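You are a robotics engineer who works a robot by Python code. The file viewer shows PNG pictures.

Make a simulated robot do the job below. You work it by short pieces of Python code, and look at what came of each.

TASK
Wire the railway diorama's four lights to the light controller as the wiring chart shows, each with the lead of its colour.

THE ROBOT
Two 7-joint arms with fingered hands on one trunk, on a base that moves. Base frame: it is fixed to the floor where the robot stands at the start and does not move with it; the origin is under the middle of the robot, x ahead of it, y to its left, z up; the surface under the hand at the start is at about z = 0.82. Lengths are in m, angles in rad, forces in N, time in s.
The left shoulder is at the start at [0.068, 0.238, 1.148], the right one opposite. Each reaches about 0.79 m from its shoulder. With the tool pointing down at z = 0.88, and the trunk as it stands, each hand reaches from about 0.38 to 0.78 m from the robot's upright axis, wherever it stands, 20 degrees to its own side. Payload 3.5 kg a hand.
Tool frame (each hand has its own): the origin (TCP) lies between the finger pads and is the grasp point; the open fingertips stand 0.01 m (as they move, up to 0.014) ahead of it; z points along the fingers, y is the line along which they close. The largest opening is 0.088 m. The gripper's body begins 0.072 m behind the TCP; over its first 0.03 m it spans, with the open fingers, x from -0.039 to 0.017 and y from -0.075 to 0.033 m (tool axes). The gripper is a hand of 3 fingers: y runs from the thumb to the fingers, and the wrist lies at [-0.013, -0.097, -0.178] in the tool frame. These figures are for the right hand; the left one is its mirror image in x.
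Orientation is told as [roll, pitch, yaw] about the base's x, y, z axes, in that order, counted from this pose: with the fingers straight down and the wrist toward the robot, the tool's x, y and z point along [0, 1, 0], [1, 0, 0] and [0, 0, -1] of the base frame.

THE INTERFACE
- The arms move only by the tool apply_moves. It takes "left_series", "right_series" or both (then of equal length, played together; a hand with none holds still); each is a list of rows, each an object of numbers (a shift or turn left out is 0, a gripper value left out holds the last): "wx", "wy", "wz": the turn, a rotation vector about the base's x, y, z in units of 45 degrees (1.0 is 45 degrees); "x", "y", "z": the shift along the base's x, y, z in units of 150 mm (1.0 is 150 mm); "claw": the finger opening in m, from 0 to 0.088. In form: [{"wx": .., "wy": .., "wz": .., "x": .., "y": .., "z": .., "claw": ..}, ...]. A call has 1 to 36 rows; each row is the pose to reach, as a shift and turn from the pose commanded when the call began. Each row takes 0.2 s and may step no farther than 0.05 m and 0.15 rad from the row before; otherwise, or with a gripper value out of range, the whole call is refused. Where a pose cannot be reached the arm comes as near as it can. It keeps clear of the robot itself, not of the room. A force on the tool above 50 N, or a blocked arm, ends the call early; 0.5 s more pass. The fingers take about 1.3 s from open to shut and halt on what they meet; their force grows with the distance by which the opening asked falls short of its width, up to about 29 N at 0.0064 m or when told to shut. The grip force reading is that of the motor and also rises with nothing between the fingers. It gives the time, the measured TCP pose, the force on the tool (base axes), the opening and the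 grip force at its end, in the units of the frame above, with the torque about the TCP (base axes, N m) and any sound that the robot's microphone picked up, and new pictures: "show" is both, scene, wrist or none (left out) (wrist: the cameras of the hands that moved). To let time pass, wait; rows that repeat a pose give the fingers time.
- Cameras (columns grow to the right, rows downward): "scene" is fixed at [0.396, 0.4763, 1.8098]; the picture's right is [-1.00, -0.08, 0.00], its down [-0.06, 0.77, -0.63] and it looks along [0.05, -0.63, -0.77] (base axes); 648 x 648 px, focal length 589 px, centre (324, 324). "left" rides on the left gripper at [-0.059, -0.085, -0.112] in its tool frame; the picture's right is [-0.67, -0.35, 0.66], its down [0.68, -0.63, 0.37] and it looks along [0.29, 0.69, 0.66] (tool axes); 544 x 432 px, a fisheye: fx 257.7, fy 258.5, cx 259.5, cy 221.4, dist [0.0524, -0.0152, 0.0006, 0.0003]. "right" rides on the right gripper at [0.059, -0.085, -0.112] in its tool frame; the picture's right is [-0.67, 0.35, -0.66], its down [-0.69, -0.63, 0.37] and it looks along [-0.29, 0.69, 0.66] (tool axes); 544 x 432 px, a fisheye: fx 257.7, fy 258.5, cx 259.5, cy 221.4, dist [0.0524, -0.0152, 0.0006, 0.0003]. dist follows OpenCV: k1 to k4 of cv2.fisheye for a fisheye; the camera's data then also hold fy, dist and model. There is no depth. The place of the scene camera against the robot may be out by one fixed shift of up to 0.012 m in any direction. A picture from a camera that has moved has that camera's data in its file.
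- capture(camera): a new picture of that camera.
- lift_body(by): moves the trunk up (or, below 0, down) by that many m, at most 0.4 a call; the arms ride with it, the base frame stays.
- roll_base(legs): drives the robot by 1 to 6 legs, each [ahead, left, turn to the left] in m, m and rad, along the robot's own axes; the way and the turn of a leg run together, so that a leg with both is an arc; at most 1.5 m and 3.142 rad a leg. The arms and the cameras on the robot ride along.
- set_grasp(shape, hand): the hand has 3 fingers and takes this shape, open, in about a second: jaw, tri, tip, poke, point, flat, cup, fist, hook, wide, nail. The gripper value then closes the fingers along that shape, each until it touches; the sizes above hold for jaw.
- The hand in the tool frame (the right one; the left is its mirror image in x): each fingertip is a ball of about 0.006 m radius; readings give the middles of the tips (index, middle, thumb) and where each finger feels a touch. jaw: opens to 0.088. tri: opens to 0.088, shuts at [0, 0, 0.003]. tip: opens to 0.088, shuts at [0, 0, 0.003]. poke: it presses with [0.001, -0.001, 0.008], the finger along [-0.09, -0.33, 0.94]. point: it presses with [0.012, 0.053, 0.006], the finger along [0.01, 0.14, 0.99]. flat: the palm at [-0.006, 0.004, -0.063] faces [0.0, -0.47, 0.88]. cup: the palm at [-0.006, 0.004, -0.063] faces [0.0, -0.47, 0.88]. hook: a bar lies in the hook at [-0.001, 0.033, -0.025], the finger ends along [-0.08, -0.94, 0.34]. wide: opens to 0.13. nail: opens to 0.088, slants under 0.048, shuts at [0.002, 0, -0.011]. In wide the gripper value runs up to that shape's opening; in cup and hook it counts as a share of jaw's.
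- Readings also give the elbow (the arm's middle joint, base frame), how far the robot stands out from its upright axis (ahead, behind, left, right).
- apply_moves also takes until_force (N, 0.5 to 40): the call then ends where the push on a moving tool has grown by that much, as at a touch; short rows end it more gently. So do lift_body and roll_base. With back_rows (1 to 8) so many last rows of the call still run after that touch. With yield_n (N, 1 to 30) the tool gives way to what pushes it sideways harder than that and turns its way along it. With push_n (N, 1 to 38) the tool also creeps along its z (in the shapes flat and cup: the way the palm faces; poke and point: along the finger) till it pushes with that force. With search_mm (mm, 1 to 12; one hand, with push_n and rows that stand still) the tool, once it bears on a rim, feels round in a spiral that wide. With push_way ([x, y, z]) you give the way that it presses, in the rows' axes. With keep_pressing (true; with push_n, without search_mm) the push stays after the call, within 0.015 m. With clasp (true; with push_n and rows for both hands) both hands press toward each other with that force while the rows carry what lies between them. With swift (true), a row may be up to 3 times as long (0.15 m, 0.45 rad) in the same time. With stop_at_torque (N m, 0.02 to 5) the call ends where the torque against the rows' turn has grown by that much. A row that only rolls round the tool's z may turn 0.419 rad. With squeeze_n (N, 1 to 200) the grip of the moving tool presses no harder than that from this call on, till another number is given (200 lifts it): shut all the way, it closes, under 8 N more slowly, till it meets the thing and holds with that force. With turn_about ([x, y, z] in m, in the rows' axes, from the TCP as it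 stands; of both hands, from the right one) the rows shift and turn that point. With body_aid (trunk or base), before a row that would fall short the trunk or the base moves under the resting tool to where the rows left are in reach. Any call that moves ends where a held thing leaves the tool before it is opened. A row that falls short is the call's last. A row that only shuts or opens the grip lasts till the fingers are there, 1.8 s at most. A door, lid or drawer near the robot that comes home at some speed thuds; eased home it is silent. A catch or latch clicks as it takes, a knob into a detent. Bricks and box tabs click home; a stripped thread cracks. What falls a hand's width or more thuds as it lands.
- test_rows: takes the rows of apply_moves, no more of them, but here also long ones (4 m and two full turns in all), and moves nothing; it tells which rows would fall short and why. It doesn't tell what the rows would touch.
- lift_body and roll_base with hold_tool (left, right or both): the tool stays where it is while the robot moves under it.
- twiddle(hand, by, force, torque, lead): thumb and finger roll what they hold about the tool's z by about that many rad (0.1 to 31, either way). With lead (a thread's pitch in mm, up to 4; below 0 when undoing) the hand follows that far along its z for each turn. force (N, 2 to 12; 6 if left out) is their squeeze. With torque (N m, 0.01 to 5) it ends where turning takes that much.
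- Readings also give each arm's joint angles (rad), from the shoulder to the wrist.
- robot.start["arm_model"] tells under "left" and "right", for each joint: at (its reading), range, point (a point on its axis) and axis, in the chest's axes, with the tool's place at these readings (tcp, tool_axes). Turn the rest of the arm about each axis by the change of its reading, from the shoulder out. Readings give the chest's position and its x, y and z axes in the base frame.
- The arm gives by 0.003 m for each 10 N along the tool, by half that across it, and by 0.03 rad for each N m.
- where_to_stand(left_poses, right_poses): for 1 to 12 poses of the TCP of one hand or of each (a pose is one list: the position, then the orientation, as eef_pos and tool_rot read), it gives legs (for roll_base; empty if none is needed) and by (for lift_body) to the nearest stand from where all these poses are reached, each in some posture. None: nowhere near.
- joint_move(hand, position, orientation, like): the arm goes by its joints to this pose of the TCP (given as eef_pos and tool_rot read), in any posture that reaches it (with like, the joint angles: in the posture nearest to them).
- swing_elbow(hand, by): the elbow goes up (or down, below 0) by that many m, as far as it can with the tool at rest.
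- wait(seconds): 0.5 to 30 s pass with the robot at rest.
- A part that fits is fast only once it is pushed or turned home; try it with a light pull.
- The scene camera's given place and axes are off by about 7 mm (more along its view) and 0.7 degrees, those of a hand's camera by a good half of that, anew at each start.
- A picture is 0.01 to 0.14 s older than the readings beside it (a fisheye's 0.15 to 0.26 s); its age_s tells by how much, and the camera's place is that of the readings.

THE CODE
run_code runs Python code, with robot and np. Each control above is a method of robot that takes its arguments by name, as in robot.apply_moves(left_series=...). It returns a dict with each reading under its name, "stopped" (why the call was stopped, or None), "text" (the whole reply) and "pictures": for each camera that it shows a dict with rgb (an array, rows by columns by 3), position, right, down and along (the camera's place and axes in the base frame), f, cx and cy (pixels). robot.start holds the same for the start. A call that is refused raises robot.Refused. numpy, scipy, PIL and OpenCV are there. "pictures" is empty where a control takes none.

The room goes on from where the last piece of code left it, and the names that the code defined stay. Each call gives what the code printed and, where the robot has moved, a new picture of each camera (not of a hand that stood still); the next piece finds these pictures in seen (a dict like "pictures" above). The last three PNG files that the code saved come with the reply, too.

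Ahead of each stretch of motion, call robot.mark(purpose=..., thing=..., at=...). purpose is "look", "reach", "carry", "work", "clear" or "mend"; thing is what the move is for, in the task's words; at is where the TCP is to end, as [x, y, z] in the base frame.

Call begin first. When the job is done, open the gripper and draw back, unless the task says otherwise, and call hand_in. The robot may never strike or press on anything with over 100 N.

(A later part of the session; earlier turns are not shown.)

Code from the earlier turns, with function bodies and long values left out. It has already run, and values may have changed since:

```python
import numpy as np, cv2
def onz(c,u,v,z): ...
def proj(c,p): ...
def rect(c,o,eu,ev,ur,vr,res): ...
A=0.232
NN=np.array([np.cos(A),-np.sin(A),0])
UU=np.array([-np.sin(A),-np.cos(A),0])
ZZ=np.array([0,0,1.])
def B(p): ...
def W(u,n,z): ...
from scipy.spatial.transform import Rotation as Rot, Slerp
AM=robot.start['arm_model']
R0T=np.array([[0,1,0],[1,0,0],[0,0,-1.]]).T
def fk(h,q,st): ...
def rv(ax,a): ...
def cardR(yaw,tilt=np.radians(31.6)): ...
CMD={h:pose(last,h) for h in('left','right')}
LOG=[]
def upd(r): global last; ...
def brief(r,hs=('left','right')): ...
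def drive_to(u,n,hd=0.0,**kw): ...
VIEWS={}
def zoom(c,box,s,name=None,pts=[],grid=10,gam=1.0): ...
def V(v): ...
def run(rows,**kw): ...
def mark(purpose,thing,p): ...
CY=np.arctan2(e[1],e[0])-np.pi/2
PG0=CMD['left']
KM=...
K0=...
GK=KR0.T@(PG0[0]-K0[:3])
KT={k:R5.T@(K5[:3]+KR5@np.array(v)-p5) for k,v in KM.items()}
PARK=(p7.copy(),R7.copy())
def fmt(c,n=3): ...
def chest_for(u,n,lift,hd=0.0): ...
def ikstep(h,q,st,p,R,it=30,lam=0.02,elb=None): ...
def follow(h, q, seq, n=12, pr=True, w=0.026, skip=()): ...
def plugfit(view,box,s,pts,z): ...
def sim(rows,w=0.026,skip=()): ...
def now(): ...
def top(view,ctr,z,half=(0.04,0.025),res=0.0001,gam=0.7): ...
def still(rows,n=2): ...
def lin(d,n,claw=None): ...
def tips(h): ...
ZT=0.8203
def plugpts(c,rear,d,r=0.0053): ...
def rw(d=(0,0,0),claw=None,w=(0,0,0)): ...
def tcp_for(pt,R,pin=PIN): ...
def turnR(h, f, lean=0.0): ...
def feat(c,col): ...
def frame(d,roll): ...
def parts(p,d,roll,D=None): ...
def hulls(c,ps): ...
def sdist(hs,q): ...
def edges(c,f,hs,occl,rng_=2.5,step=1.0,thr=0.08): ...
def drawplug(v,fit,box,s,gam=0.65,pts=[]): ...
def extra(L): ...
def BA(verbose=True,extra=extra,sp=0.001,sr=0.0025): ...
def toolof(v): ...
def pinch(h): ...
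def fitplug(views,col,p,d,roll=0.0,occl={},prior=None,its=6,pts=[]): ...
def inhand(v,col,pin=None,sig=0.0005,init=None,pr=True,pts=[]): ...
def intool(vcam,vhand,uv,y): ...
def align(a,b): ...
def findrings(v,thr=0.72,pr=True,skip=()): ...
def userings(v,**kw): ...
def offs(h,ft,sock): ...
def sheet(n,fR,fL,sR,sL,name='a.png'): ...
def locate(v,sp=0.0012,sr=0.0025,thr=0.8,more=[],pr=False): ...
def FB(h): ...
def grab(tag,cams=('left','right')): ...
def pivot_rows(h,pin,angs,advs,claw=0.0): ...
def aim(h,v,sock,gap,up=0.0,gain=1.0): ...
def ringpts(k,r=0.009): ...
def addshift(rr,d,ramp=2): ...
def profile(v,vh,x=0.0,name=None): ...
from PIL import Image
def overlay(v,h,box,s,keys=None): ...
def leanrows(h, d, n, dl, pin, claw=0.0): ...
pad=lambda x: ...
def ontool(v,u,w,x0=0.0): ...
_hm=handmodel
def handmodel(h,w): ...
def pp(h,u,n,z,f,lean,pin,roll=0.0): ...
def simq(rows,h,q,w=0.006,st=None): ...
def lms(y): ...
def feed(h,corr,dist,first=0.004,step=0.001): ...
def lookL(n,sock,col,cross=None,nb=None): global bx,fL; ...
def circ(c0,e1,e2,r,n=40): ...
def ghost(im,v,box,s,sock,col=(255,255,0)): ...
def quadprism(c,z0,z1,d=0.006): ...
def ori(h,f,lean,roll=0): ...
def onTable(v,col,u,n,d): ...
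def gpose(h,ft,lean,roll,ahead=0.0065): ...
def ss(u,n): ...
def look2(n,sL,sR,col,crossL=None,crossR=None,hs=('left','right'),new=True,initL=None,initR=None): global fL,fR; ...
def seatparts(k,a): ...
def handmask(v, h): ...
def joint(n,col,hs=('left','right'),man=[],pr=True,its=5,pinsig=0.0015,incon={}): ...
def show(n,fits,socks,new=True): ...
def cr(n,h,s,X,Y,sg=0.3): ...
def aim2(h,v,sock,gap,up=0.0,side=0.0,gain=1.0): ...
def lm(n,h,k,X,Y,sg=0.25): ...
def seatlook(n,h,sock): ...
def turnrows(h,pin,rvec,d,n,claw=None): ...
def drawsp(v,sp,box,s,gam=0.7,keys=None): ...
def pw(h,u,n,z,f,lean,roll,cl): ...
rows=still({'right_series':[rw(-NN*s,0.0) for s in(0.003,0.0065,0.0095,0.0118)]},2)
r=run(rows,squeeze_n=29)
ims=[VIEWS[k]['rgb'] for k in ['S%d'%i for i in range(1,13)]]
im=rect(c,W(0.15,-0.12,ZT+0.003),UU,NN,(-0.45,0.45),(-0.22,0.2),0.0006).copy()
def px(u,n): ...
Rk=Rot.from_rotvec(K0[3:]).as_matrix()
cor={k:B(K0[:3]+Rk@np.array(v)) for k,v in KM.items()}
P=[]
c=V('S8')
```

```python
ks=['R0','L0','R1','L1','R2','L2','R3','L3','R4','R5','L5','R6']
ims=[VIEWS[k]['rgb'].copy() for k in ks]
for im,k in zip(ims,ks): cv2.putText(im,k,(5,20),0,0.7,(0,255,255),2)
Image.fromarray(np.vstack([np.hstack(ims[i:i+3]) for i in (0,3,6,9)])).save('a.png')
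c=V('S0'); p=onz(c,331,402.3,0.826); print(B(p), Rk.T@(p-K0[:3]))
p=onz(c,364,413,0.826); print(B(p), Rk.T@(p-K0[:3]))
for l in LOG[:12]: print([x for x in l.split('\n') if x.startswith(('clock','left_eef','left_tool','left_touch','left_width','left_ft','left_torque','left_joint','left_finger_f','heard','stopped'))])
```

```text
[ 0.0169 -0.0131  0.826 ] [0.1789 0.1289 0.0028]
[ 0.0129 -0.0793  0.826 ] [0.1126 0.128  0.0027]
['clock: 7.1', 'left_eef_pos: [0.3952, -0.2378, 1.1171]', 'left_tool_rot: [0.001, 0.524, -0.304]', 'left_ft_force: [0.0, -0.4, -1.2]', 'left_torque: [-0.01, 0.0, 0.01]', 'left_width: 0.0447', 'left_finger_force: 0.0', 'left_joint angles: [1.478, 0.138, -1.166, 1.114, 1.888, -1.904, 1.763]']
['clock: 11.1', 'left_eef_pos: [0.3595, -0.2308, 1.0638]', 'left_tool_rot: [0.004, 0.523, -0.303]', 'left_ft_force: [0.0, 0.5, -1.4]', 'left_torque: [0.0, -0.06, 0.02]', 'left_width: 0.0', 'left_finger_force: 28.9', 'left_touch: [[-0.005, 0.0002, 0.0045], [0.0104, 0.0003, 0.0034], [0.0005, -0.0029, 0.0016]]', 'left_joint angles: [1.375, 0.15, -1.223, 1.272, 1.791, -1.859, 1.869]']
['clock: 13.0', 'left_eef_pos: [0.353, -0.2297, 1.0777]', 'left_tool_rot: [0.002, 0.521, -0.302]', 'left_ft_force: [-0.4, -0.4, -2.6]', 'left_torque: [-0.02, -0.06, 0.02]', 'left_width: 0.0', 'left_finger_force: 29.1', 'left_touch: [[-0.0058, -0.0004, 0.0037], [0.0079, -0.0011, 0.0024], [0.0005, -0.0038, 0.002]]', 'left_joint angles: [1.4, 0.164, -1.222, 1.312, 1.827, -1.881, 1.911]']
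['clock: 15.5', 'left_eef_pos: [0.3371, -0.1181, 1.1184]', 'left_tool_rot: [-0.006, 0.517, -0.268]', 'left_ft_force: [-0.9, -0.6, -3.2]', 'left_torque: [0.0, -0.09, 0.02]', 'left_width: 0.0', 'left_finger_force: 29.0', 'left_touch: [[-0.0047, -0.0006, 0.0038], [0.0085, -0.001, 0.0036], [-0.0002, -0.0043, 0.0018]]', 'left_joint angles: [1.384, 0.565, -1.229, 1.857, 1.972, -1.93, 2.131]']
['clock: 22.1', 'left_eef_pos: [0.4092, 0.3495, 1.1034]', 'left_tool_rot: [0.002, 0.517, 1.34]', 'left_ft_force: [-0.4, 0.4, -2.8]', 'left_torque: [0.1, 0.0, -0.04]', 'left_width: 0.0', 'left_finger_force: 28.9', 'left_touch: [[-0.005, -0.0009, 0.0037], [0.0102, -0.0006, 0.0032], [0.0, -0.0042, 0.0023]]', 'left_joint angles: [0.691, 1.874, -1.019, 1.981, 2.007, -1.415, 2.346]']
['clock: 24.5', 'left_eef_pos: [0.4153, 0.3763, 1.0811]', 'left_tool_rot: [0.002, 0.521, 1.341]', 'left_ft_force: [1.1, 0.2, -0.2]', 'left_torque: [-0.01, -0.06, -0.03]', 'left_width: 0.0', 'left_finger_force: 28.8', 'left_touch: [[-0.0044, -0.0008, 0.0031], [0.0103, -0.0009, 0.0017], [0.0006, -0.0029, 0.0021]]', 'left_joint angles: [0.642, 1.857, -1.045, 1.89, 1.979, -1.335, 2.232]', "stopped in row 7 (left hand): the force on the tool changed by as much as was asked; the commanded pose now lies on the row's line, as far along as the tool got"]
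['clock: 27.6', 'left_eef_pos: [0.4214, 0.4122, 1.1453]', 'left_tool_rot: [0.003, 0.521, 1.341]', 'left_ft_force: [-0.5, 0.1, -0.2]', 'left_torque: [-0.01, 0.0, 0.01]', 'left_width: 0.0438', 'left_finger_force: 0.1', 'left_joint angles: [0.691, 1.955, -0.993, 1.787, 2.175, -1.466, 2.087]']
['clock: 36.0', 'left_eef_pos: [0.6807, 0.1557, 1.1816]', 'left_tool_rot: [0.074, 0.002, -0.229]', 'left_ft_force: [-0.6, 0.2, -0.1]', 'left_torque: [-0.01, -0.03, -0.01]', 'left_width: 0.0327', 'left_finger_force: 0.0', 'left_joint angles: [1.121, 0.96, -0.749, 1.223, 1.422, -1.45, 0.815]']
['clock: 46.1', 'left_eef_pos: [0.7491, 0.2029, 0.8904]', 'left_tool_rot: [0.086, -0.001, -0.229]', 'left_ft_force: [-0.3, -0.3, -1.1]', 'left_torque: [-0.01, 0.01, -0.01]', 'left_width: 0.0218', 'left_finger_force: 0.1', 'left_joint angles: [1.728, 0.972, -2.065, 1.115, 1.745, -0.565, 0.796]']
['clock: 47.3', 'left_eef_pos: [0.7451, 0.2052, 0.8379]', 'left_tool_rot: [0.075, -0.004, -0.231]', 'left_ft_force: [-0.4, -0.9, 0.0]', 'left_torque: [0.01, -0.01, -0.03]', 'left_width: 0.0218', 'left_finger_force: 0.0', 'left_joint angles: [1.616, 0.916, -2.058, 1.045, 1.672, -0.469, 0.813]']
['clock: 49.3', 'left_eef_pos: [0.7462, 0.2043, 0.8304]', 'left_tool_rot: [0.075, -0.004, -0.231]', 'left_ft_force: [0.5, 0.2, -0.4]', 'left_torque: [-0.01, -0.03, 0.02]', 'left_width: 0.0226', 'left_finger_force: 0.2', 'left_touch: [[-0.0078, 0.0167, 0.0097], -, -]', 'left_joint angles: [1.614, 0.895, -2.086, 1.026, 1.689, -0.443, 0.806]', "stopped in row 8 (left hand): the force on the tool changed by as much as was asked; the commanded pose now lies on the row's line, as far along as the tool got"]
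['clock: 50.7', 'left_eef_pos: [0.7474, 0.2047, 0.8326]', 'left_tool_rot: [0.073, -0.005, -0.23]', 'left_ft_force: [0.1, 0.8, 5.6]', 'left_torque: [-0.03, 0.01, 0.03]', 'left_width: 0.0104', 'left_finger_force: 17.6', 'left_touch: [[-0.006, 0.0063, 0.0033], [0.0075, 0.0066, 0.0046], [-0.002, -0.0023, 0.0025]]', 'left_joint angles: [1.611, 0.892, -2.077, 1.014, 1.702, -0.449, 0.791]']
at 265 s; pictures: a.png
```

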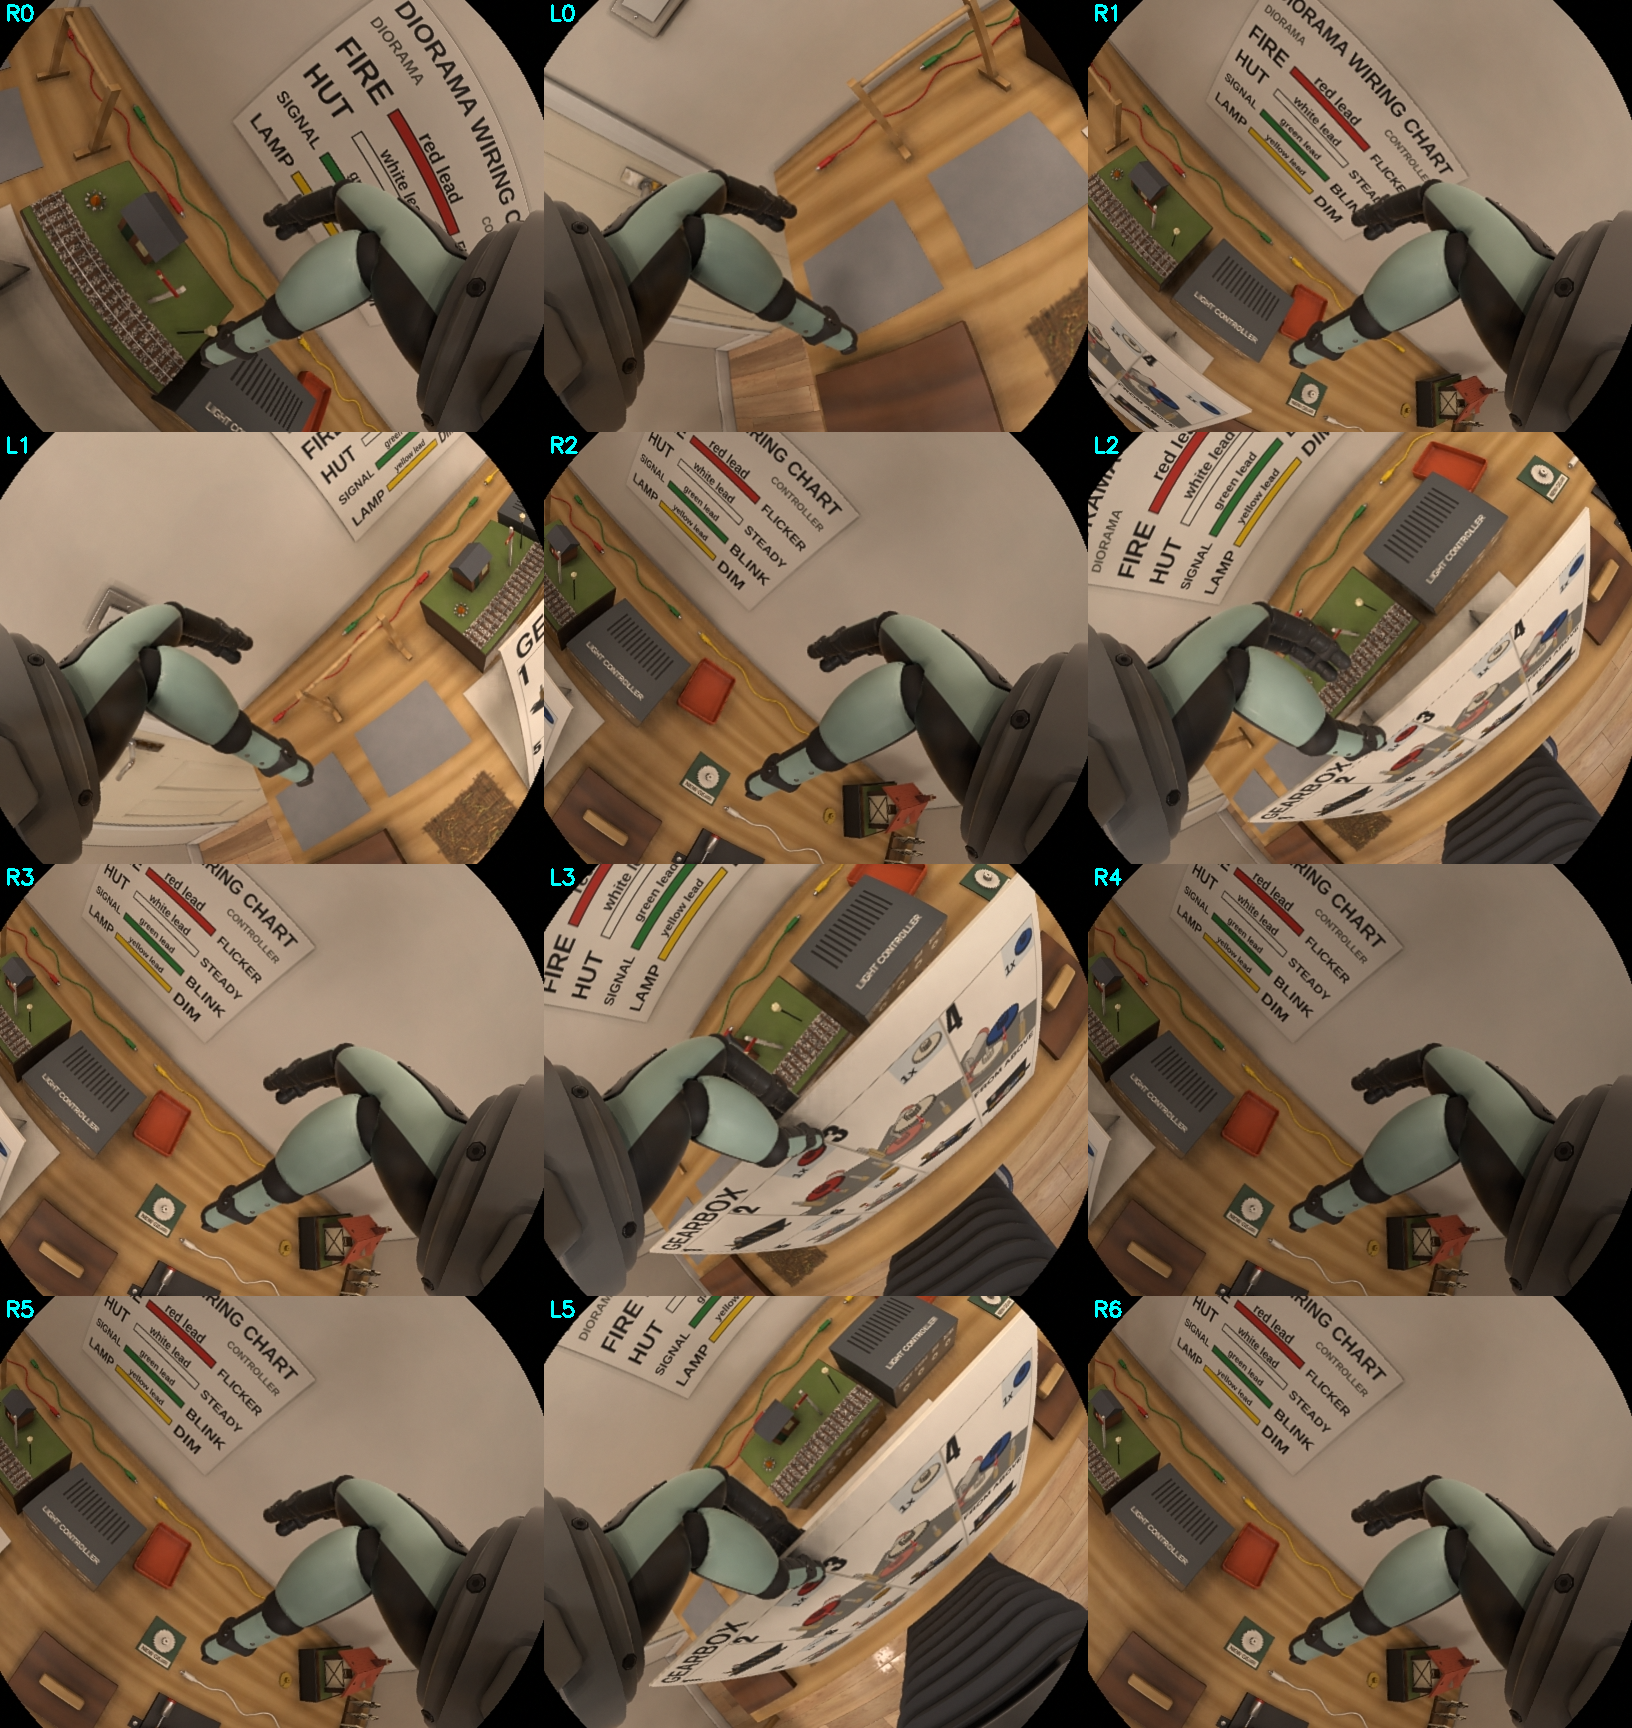

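```python
print(R0T)
def cpose(u,n,z,yawdeg,tilt=0.523): return W(u,n,z),cardR(-A+np.radians(yawdeg),tilt)
print(np.round(cpose(0,0,0,90,0.521)[1]-PARK[1],3))
Y0=np.degrees(CY+A); print(Y0)
_hn=handmodel
def usejaw(on):
    global handmodel
    handmodel=(lambda h,w:_hm(h,w) if h=='left' else _hn(h,w)) if on else _hn
usejaw(True)
path=[cpose(-0.4587,-0.1506,1.0811,90),cpose(-0.45,-0.155,1.12,88),cpose(-0.36,-0.175,1.12,62),cpose(-0.2,-0.215,1.12,22),cpose(-0.02,-0.245,1.11,0),cpose(0.143,-0.25,1.065,Y0),cpose(0.143,-0.095,1.064,Y0)]
for bu,bn,lf in((0.12,-0.64,0.1),(0.12,-0.64,0.04),(0.12,-0.63,0.15)):
    st=chest_for(bu,bn,lf); print(bu,bn,lf,'shoulder',B(fk('left',AM['left']['at'],st)[0][1]))
    q,ep,er,el=ikstep('left',[0.642,1.857,-1.045,1.89,1.979,-1.335,2.232],st,*path[0],60); print('  start',np.round(q,2),ep,np.round(B(el),2))
    follow('left',q,[(p,R,st) for p,R in path],w=0.003,skip=('card',))
```

```text
[[ 0.  1.  0.]
 [ 1.  0.  0.]
 [ 0.  0. -1.]]
[[ 0.     0.002  0.001]
 [ 0.001 -0.    -0.   ]
 [-0.002  0.    -0.   ]]
-4.250566202462916
0.12 -0.64 0.1 shoulder [-0.1184 -0.5966  1.2539]
  start [ 1.11  1.36 -0.91  0.91  2.07 -1.96  1.99] 4.37290469382718e-08 [-0.38 -0.44  1.27]
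  left [-0.45  -0.155  1.12 ] q [ 1.18  1.41 -0.91  0.96  2.14 -2.07  2.05] err 0.000 0.000 elb [-0.38 -0.44  1.28] | path palm/table 294 | end palm/table 330 cam/wall 374 fing/rack 374
  left [-0.36  -0.175  1.12 ] q [ 1.09  1.5  -0.86  1.4   2.2  -2.02  1.92] err 0.000 0.000 elb [-0.39 -0.47  1.29] | path palm/table 330 | end palm/table 330 fing/rack 352 palm/rack 371
  left [-0.2   -0.215  1.12 ] q [ 1.12  1.41 -0.82  1.87  2.24 -2.04  1.78] err 0.000 0.000 elb [-0.38 -0.45  1.28] | path palm/table 330 | end palm/table 330 fing/dio 345 fing/rack 357
  left [-0.02  -0.245  1.11 ] q [ 1.35  1.   -0.98  2.    2.24 -2.11  1.99] err 0.000 0.000 elb [-0.29 -0.35  1.26] | path fing/dio 302 | end fing/dio 303 palm/dio 310 fing/signal 317
  left [ 0.143 -0.25   1.065] q [ 1.46  0.48 -1.12  1.73  2.06 -2.08  2.12] err 0.000 0.000 elb [-0.15 -0.29  1.23] | path palm/table 275 | end palm/table 275 fing/dio 275 fing/signal 276
  left [ 0.143 -0.095  1.064] q [ 1.52  0.22 -0.95  0.85  1.82 -2.    1.44] err 0.000 0.000 elb [-0.07 -0.29  1.23] | path fing/signal 146 | end fing/signal 146 palm/signal 151 fing/lamp 153
0.12 -0.64 0.04 shoulder [-0.1184 -0.583   1.1904]
  start [ 1.22  1.44 -0.84  0.95  2.17 -2.18  2.11] 7.67149591569509e-10 [-0.38 -0.43  1.23]
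  left [-0.45  -0.155  1.12 ] q [ 1.31  1.46 -0.85  0.96  2.25 -2.31  2.17] err 0.000 0.000 elb [-0.38 -0.43  1.24] | path palm/table 294 | end upper/table 324 palm/table 330 cam/wall 374
  left [-0.36  -0.175  1.12 ] q [ 1.21  1.56 -0.79  1.4   2.36 -2.25  2.04] err 0.000 0.000 elb [-0.39 -0.46  1.25] | path upper/table 322 | end upper/table 322 palm/table 330 fing/rack 352
  left [-0.2   -0.215  1.12 ] q [ 1.26  1.46 -0.74  1.86  2.47 -2.25  1.92] err 0.000 0.000 elb [-0.38 -0.43  1.24] | path upper/table 322 | end upper/table 323 palm/table 330 fing/dio 345
  left [-0.02  -0.245  1.11 ] q [ 1.5   1.04 -0.9   2.01  2.48 -2.28  2.12] err 0.000 0.000 elb [-0.29 -0.33  1.23] | path fing/dio 302 | end fing/dio 303 palm/dio 310 fing/signal 317
  left [ 0.143 -0.25   1.065] q [ 1.6   0.52 -1.04  1.76  2.27 -2.23  2.25] err 0.000 0.000 elb [-0.15 -0.28  1.2 ] | path palm/table 275 | end palm/table 275 fing/dio 275 fing/signal 276
  left [ 0.143 -0.095  1.064] q [ 1.62  0.26 -0.85  0.94  1.95 -2.23  1.62] err 0.000 0.000 elb [-0.07 -0.28  1.19] | path fing/signal 146 | end fing/signal 146 palm/signal 151 fing/lamp 153
0.12 -0.63 0.15 shoulder [-0.1184 -0.598   1.3068]
  start [ 1.01  1.31 -0.96  0.89  2.02 -1.8   1.93] 8.462222876855046e-10 [-0.37 -0.44  1.3 ]
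  left [-0.45  -0.155  1.12 ] q [ 1.06  1.37 -0.95  0.98  2.08 -1.9   1.98] err 0.000 0.000 elb [-0.38 -0.44  1.32] | path palm/table 294 | end palm/table 330 cam/wall 374 fing/rack 374
  left [-0.36  -0.175  1.12 ] q [ 0.98  1.47 -0.91  1.41  2.09 -1.85  1.85] err 0.000 0.000 elb [-0.39 -0.47  1.32] | path palm/table 330 | end palm/table 330 fing/rack 352 palm/rack 371
  left [-0.2   -0.215  1.12 ] q [ 1.02  1.38 -0.88  1.88  2.08 -1.88  1.71] err 0.000 0.000 elb [-0.38 -0.45  1.31] | path palm/table 330 | end palm/table 330 fing/dio 345 fing/rack 357
  left [-0.02  -0.245  1.11 ] q [ 1.23  0.96 -1.04  2.01  2.06 -2.    1.92] err 0.000 0.000 elb [-0.3  -0.35  1.29] | path fing/dio 302 | end fing/dio 303 palm/dio 310 fing/signal 317
  left [ 0.143 -0.25   1.065] q [ 1.33  0.45 -1.18  1.7   1.9  -1.98  2.05] err 0.000 0.000 elb [-0.15 -0.3   1.25] | path palm/table 275 | end palm/table 275 fing/dio 275 fing/signal 276
  left [ 0.143 -0.095  1.064] q [ 1.43  0.17 -1.02  0.8   1.74 -1.85  1.35] err 0.000 0.000 elb [-0.06 -0.3   1.26] | path fing/signal 146 | end fing/signal 146 palm/signal 151 fing/lamp 153
at 265 s; pictures: none, as the robot has not moved
```

```python
usejaw(False)
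d=0.026*ZZ-0.012*NN
mark('clear','white lead at STEADY',CMD['right'][0]+d)
rows={'right_series':[rw((0,0,0),0.009),rw((0,0,0),0.0135),rw(d*0.12,0.0135),rw(d*0.35,0.0135),rw(d*0.65,0.0135),rw(d*0.9,0.0135),rw(d,0.0135)]}
r=run(rows); tips('right'); assert r['stopped'] is None and np.linalg.norm(r['right_ft_force'])<2.5
grab('109')
mark('reach','GEARBOX card',PARK[0])
r=upd(robot.lift_body(by=0.08)); brief(r); assert r['stopped'] is None
grab('110')
r=drive_to(0.12,-0.635); brief(r); now()
grab('111',('left','right','scene'))
Image.fromarray(np.hstack([VIEWS['L110']['rgb'],VIEWS['R110']['rgb']])).resize((1632,648),Image.LANCZOS).save('a.png')
Image.fromarray(np.hstack([VIEWS['L111']['rgb'],VIEWS['R111']['rgb']])).resize((1632,648),Image.LANCZOS).save('b.png')
```

```text
t 268.2 stopped: None | base [ 0.1825 -0.536 ] 0.011 chest [-0.0919, -0.1657, 1.1507]
  right B [ 0.2615 -0.0184  0.8795] rot [-0.468, 0.119, 1.339] F [0.7, 0.1, -0.4] T [0.01, -0.01, 0.05] w 0.0141 g 0.0 elb [ 0.5847 -0.2043  1.1489] q [1.464, 0.983, -1.524, 1.887, 1.332, -0.712, -0.134]
  >> right joints allow a turn about the tool's z of: [2.793, -4.189]
   right tips [[0.0021, 0.0135, -0.0095], [-0.0076, -0.0038, -0.0406], [0.0005, -0.0142, -0.0107]] touch None
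t 269.7 stopped: None | base [ 0.1826 -0.5361] 0.011 chest [-0.1158, -0.1612, 1.2311]
  left B [ 0.076  -0.0189  0.9579] rot [0.352, 0.08, -1.798] F [0.6, 0.9, -0.4] T [0.01, 0.03, -0.04] w 0.014 g 0.0 elb [-0.2247 -0.2479  1.2001] q [1.243, 0.935, -1.314, 1.689, 1.726, -0.84, -0.522]
  right B [ 0.2617 -0.0184  0.9583] rot [-0.477, 0.117, 1.337] F [-0.8, -0.1, 0.6] T [-0.04, -0.02, 0.0] w 0.0141 g 0.1 elb [ 0.5825 -0.232   1.2054] q [1.279, 0.904, -1.381, 1.77, 1.417, -0.785, -0.29]
t 271.5 stopped: None | base [ 0.1233 -0.6352] -0.001 chest [-0.1963, -0.0749, 1.232]
  left B [ 0.0182 -0.117   0.9601] rot [0.35, 0.075, -1.808] F [0.0, -0.1, -0.1] T [0.01, 0.05, 0.02] w 0.014 g 0.0 elb [-0.286  -0.3418  1.1995] q [1.243, 0.935, -1.314, 1.688, 1.733, -0.838, -0.525]
  right B [ 0.2035 -0.1182  0.96  ] rot [-0.475, 0.117, 1.326] F [0.0, 0.0, 0.7] T [0.01, 0.01, -0.04] w 0.0141 g 0.0 elb [ 0.5217 -0.3317  1.2046] q [1.283, 0.904, -1.381, 1.77, 1.419, -0.787, -0.288]
left fing/dio 137 upper/card 164 palm/dio 164
right fing/dio 139 fing/ctl 142 palm/dio 168
at 272 s; pictures: scene, right, left, a.png, b.png
```

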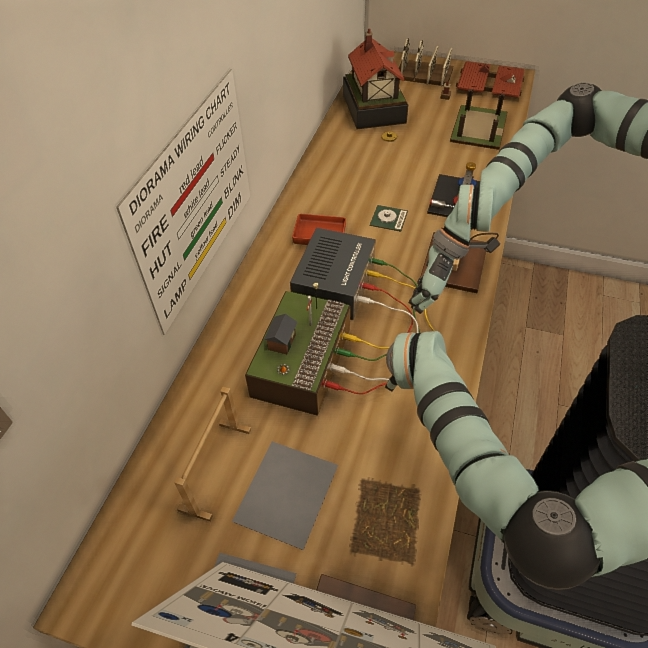

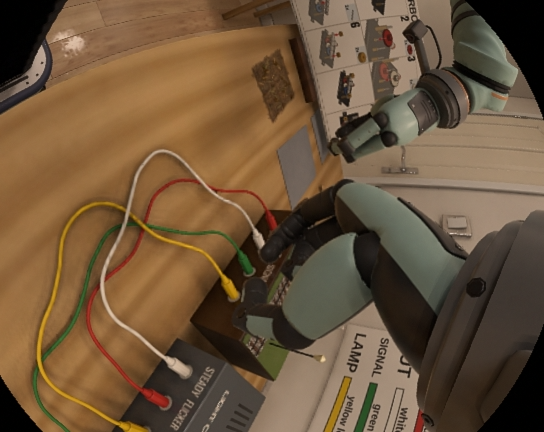

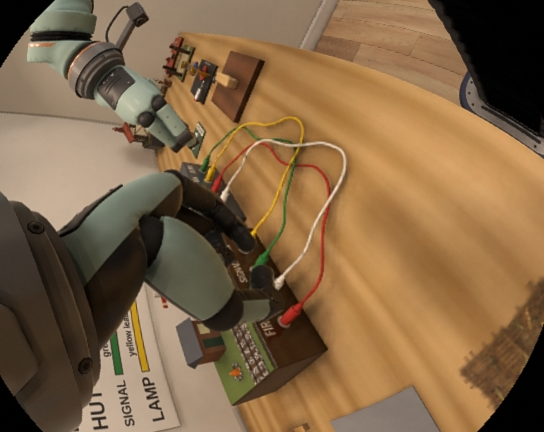

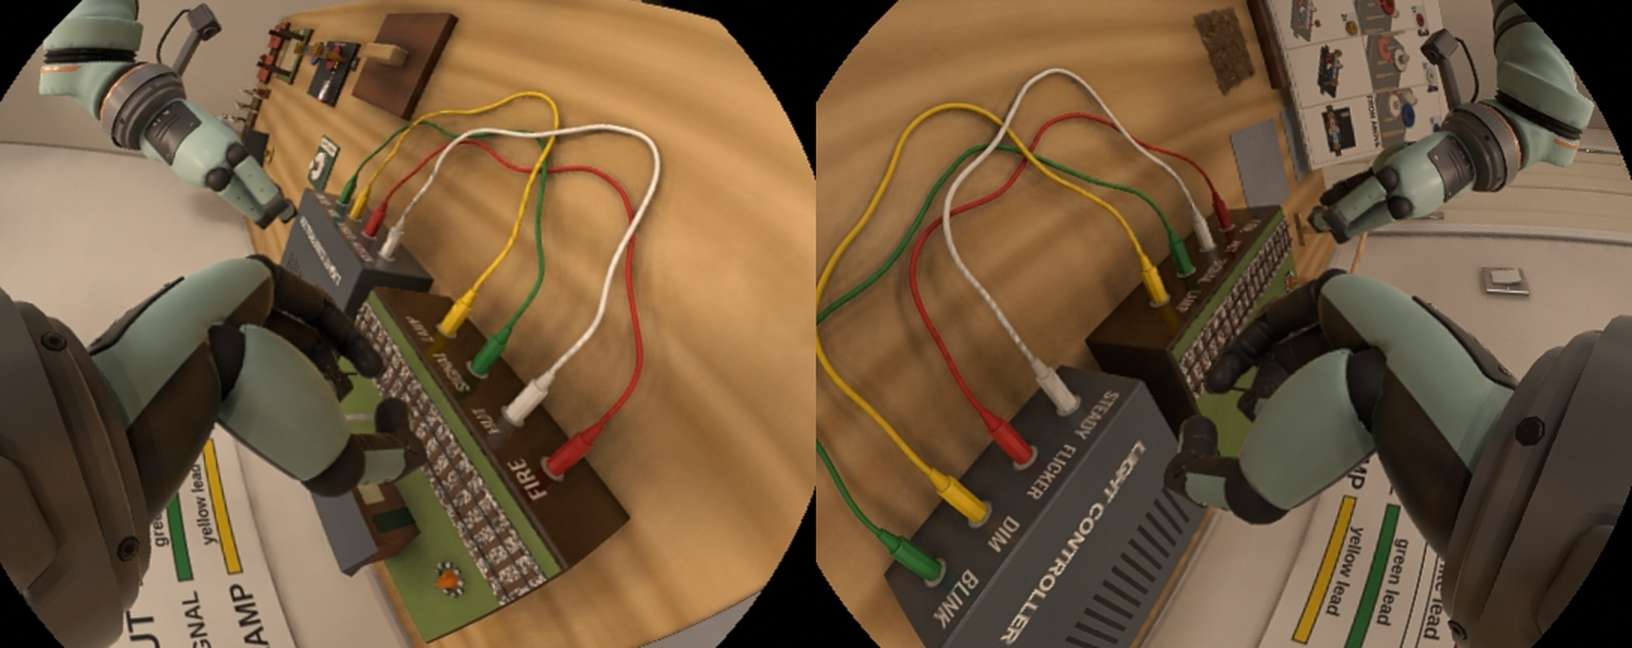

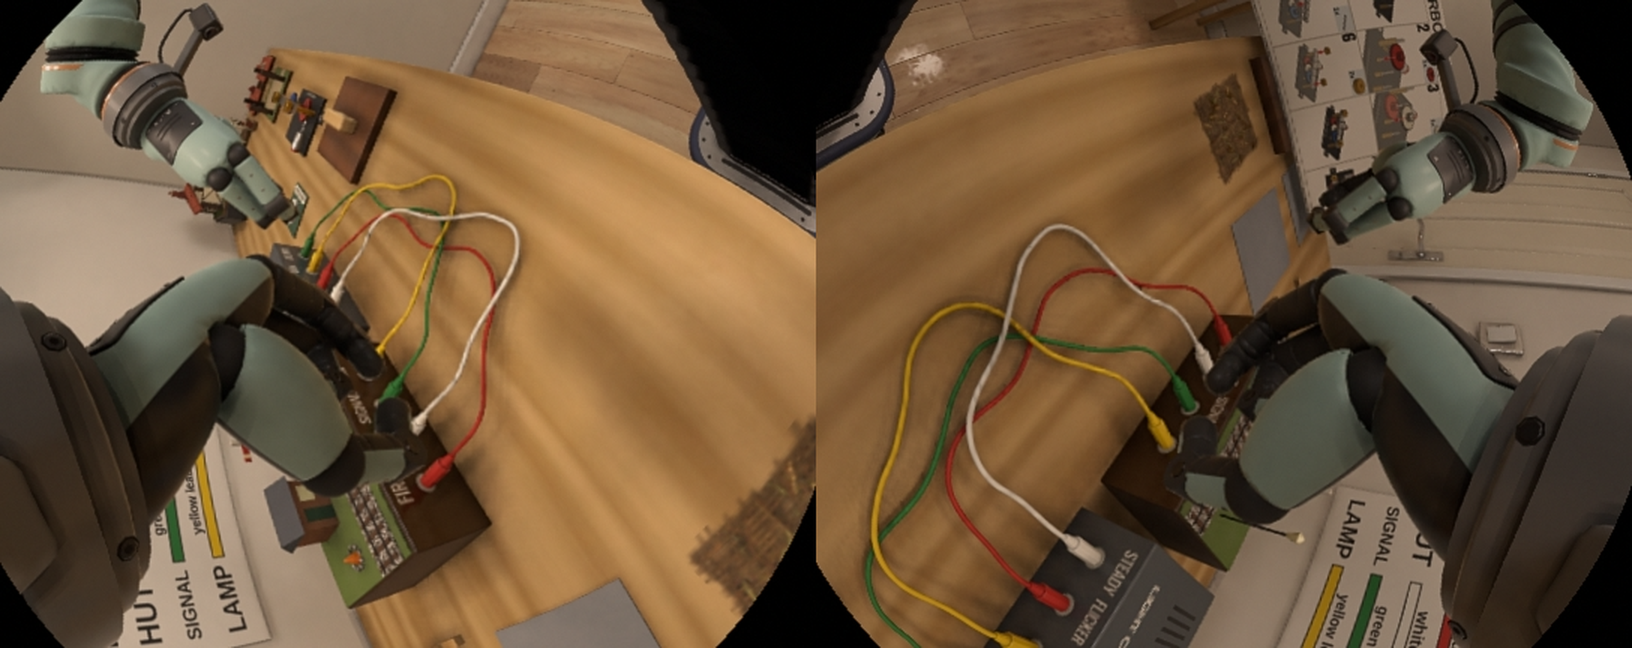

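```python
Rp=rv(ZZ,1.341); op=PARK[0]-Rp@GK
PK={k:op+Rp@np.array(v) for k,v in KM.items()}; print({k:B(v) for k,v in PK.items()})
a=zoom(V('S111'),(110,540,510,648),4,pts=list(PK.values()),grid=20)
Image.fromarray(a).save('a.png')
a=zoom(V('R111'),(270,0,450,170),5,pts=list(PK.values()),gam=0.7); b=zoom(V('L92'),(60,330,240,432),5,pts=list(PK.values()),gam=0.7)
b=np.vstack([b,np.zeros((850-b.shape[0],900,3),np.uint8)])
Image.fromarray(np.hstack([a,b])).save('b.png')
c=V('S111'); 
im=rect(c,W(0.15,-0.12,ZT+0.003),UU,NN,(-0.45,0.45),(-0.22,0.2),0.0006).copy()
for v in('L111','R111'):
    im=rect(V(v),W(0.2,-0.12,ZT+0.004),UU,NN,(-0.25,0.25),(-0.18,0.15),0.0006).copy()
    for n in np.arange(-0.28,0.03,0.02): cv2.putText(im,'%d'%round(n*1000),(2,int((0.15-(n+0.12))/0.0006)+4),0,0.45,(0,255,255),1)
    for u in np.arange(0,0.45,0.05): cv2.putText(im,'%d'%round(u*1000),(int((u+0.05)/0.0006)-12,14),0,0.45,(0,255,255),1)
    if v=='L111': a=im
Image.fromarray(np.hstack([a,im])).save('c.png')
```

```text
{'FL': array([-0.3221, -0.3622,  0.8421]), 'FR': array([-0.3231,  0.0578,  0.8421]), 'BL': array([-0.5121, -0.3626,  0.8431]), 'BR': array([-0.5131,  0.0574,  0.8431]), 'TL': array([-0.4721, -0.3626,  1.1031]), 'TR': array([-0.4731,  0.0574,  1.1031])}
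at 272 s; pictures: a.png, b.png, c.png
```

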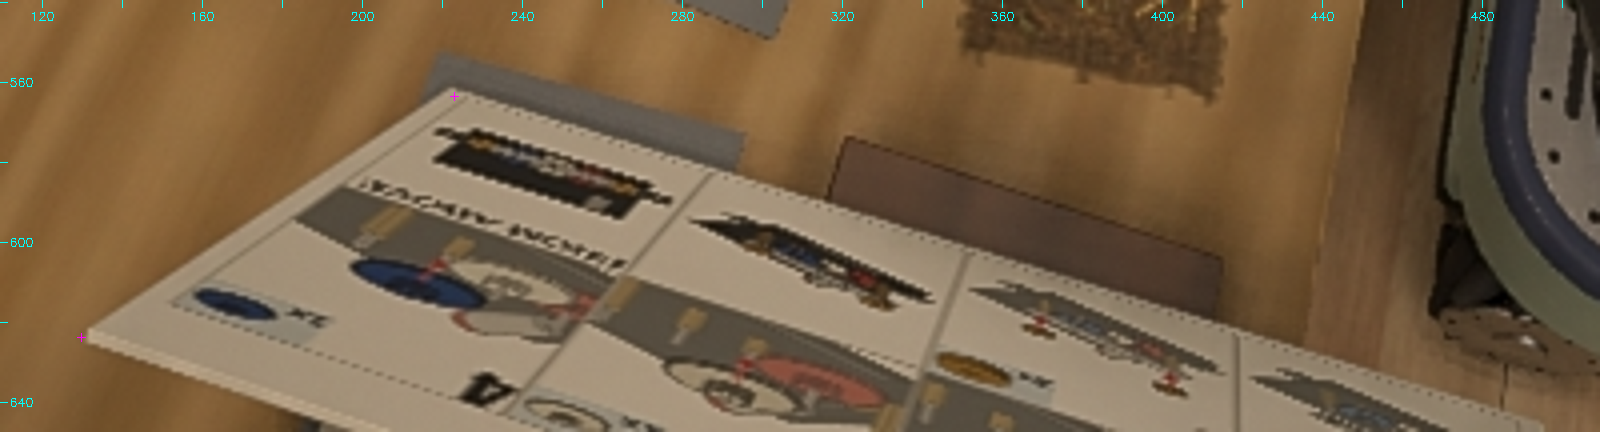

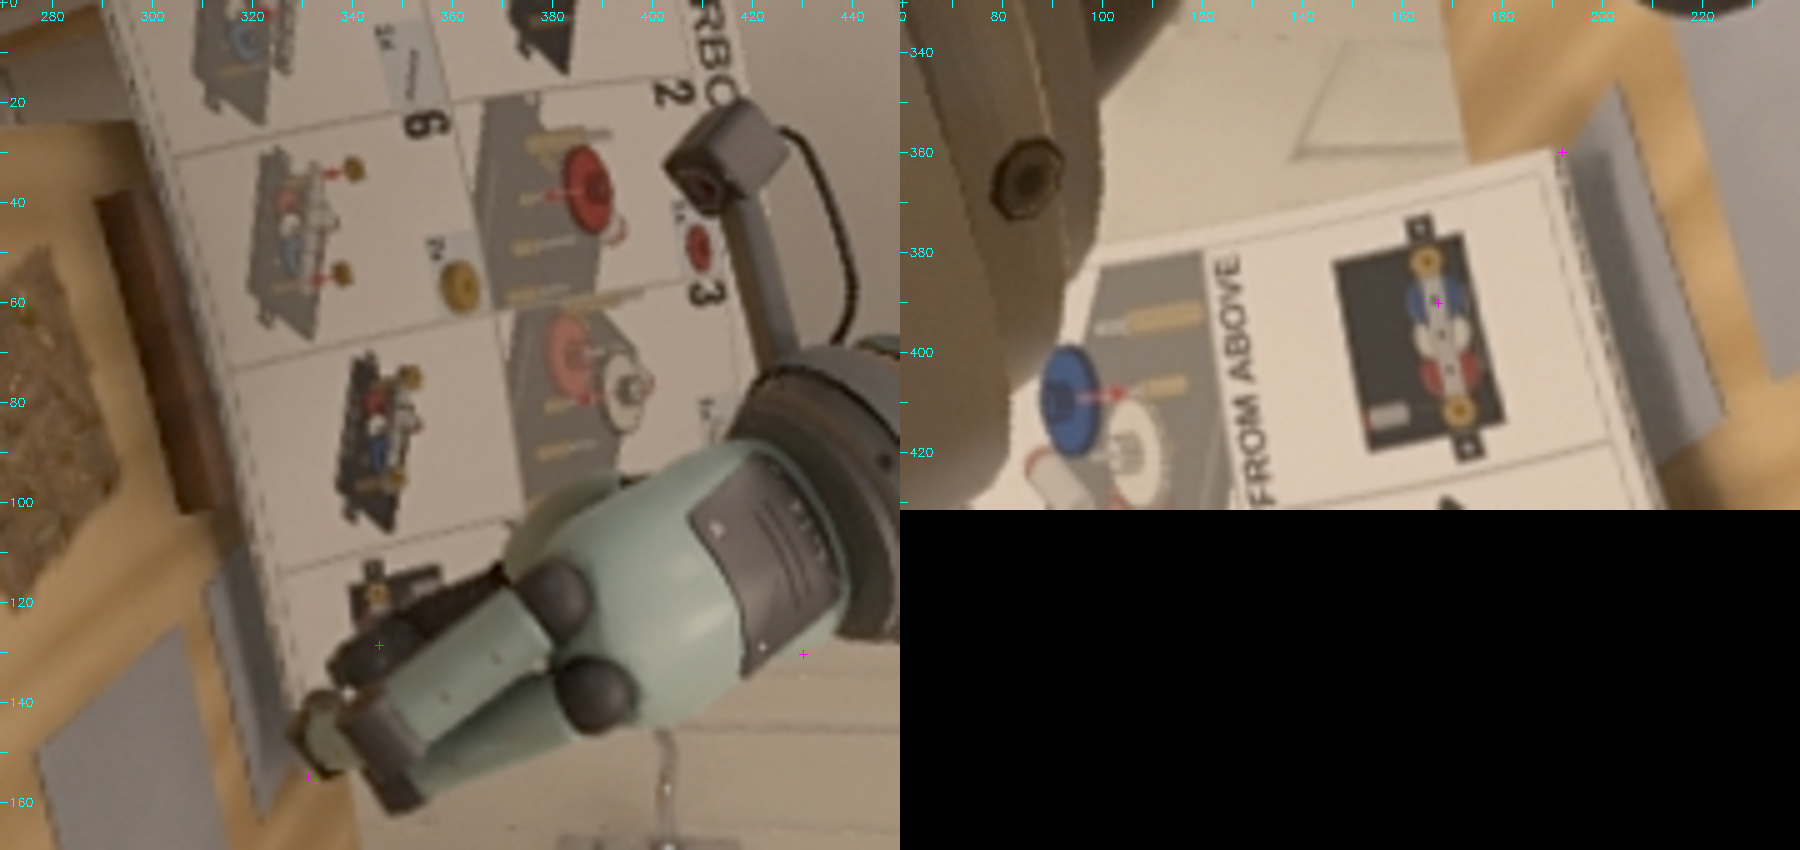

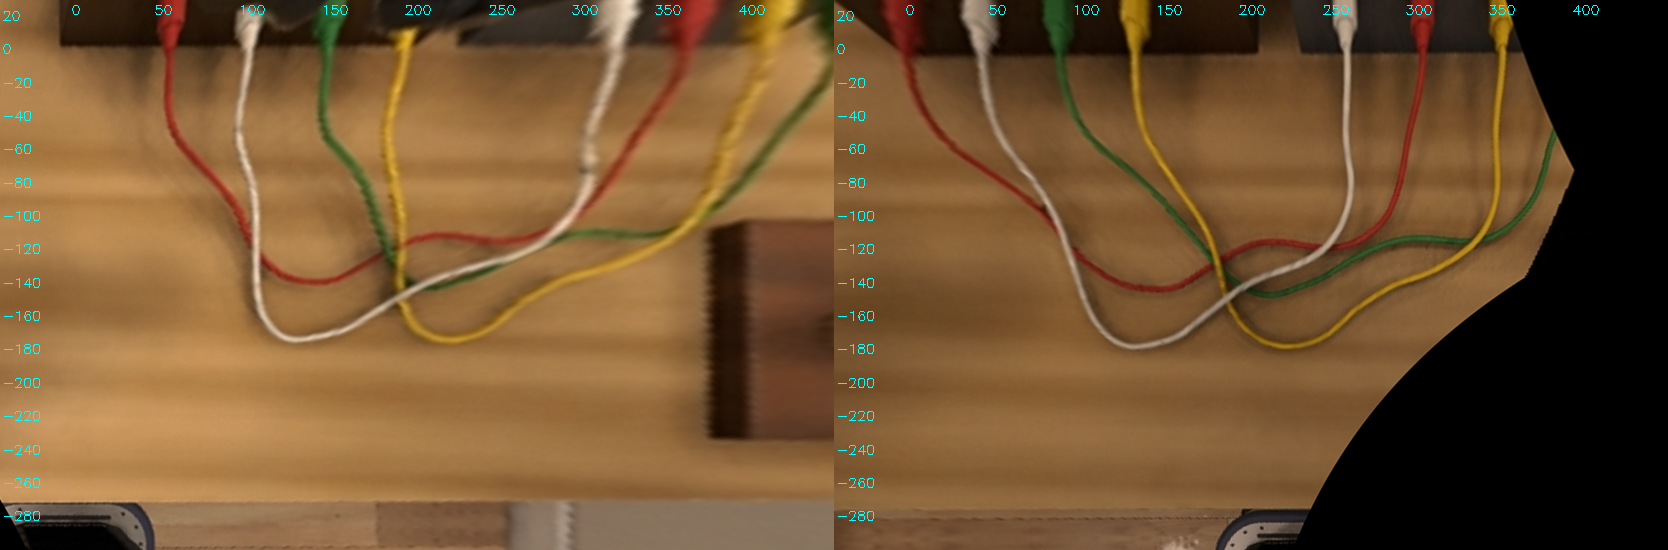

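```python
for k in('FR','TR'): print(k,proj(V('S111'),PK[k]))
print(B(V('S111')['position']))
print(B(onz(V('S111'),131.5,622,1.104)),B(onz(V('S111'),222,561.3,0.843)),B(onz(V('S111'),207,647.5,1.101)),B(onz(V('S111'),131.5,625,1.101)),B(onz(V('S111'),492,644.5,0.843)))
for v in ('L7','L8'):
    pass
a=zoom(V('S8'),(110,540,510,648),4,pts=list(PK.values()),grid=20); b=zoom(V('S9'),(110,540,510,648),4,pts=list(PK.values()),grid=20)
Image.fromarray(np.vstack([a,b])).save('a.png')
Image.fromarray(np.hstack([zoom(V(v),(0,0,544,432),1.6,pts=list(PK.values()),grid=0) for v in('L7','L8')])).save('b.png')
```

```text
FR [222.9442 563.3768]
TR [129.6849 623.8598]
[-0.5492 -0.1968  1.7905]
[-0.4709  0.0562  1.104 ] [-0.3208  0.0602  0.843 ] [-0.4683 -0.0307  1.101 ] [-0.4732  0.0558  1.101 ] [-0.3105 -0.3572  0.843 ]
at 272 s; pictures: a.png, b.png
```

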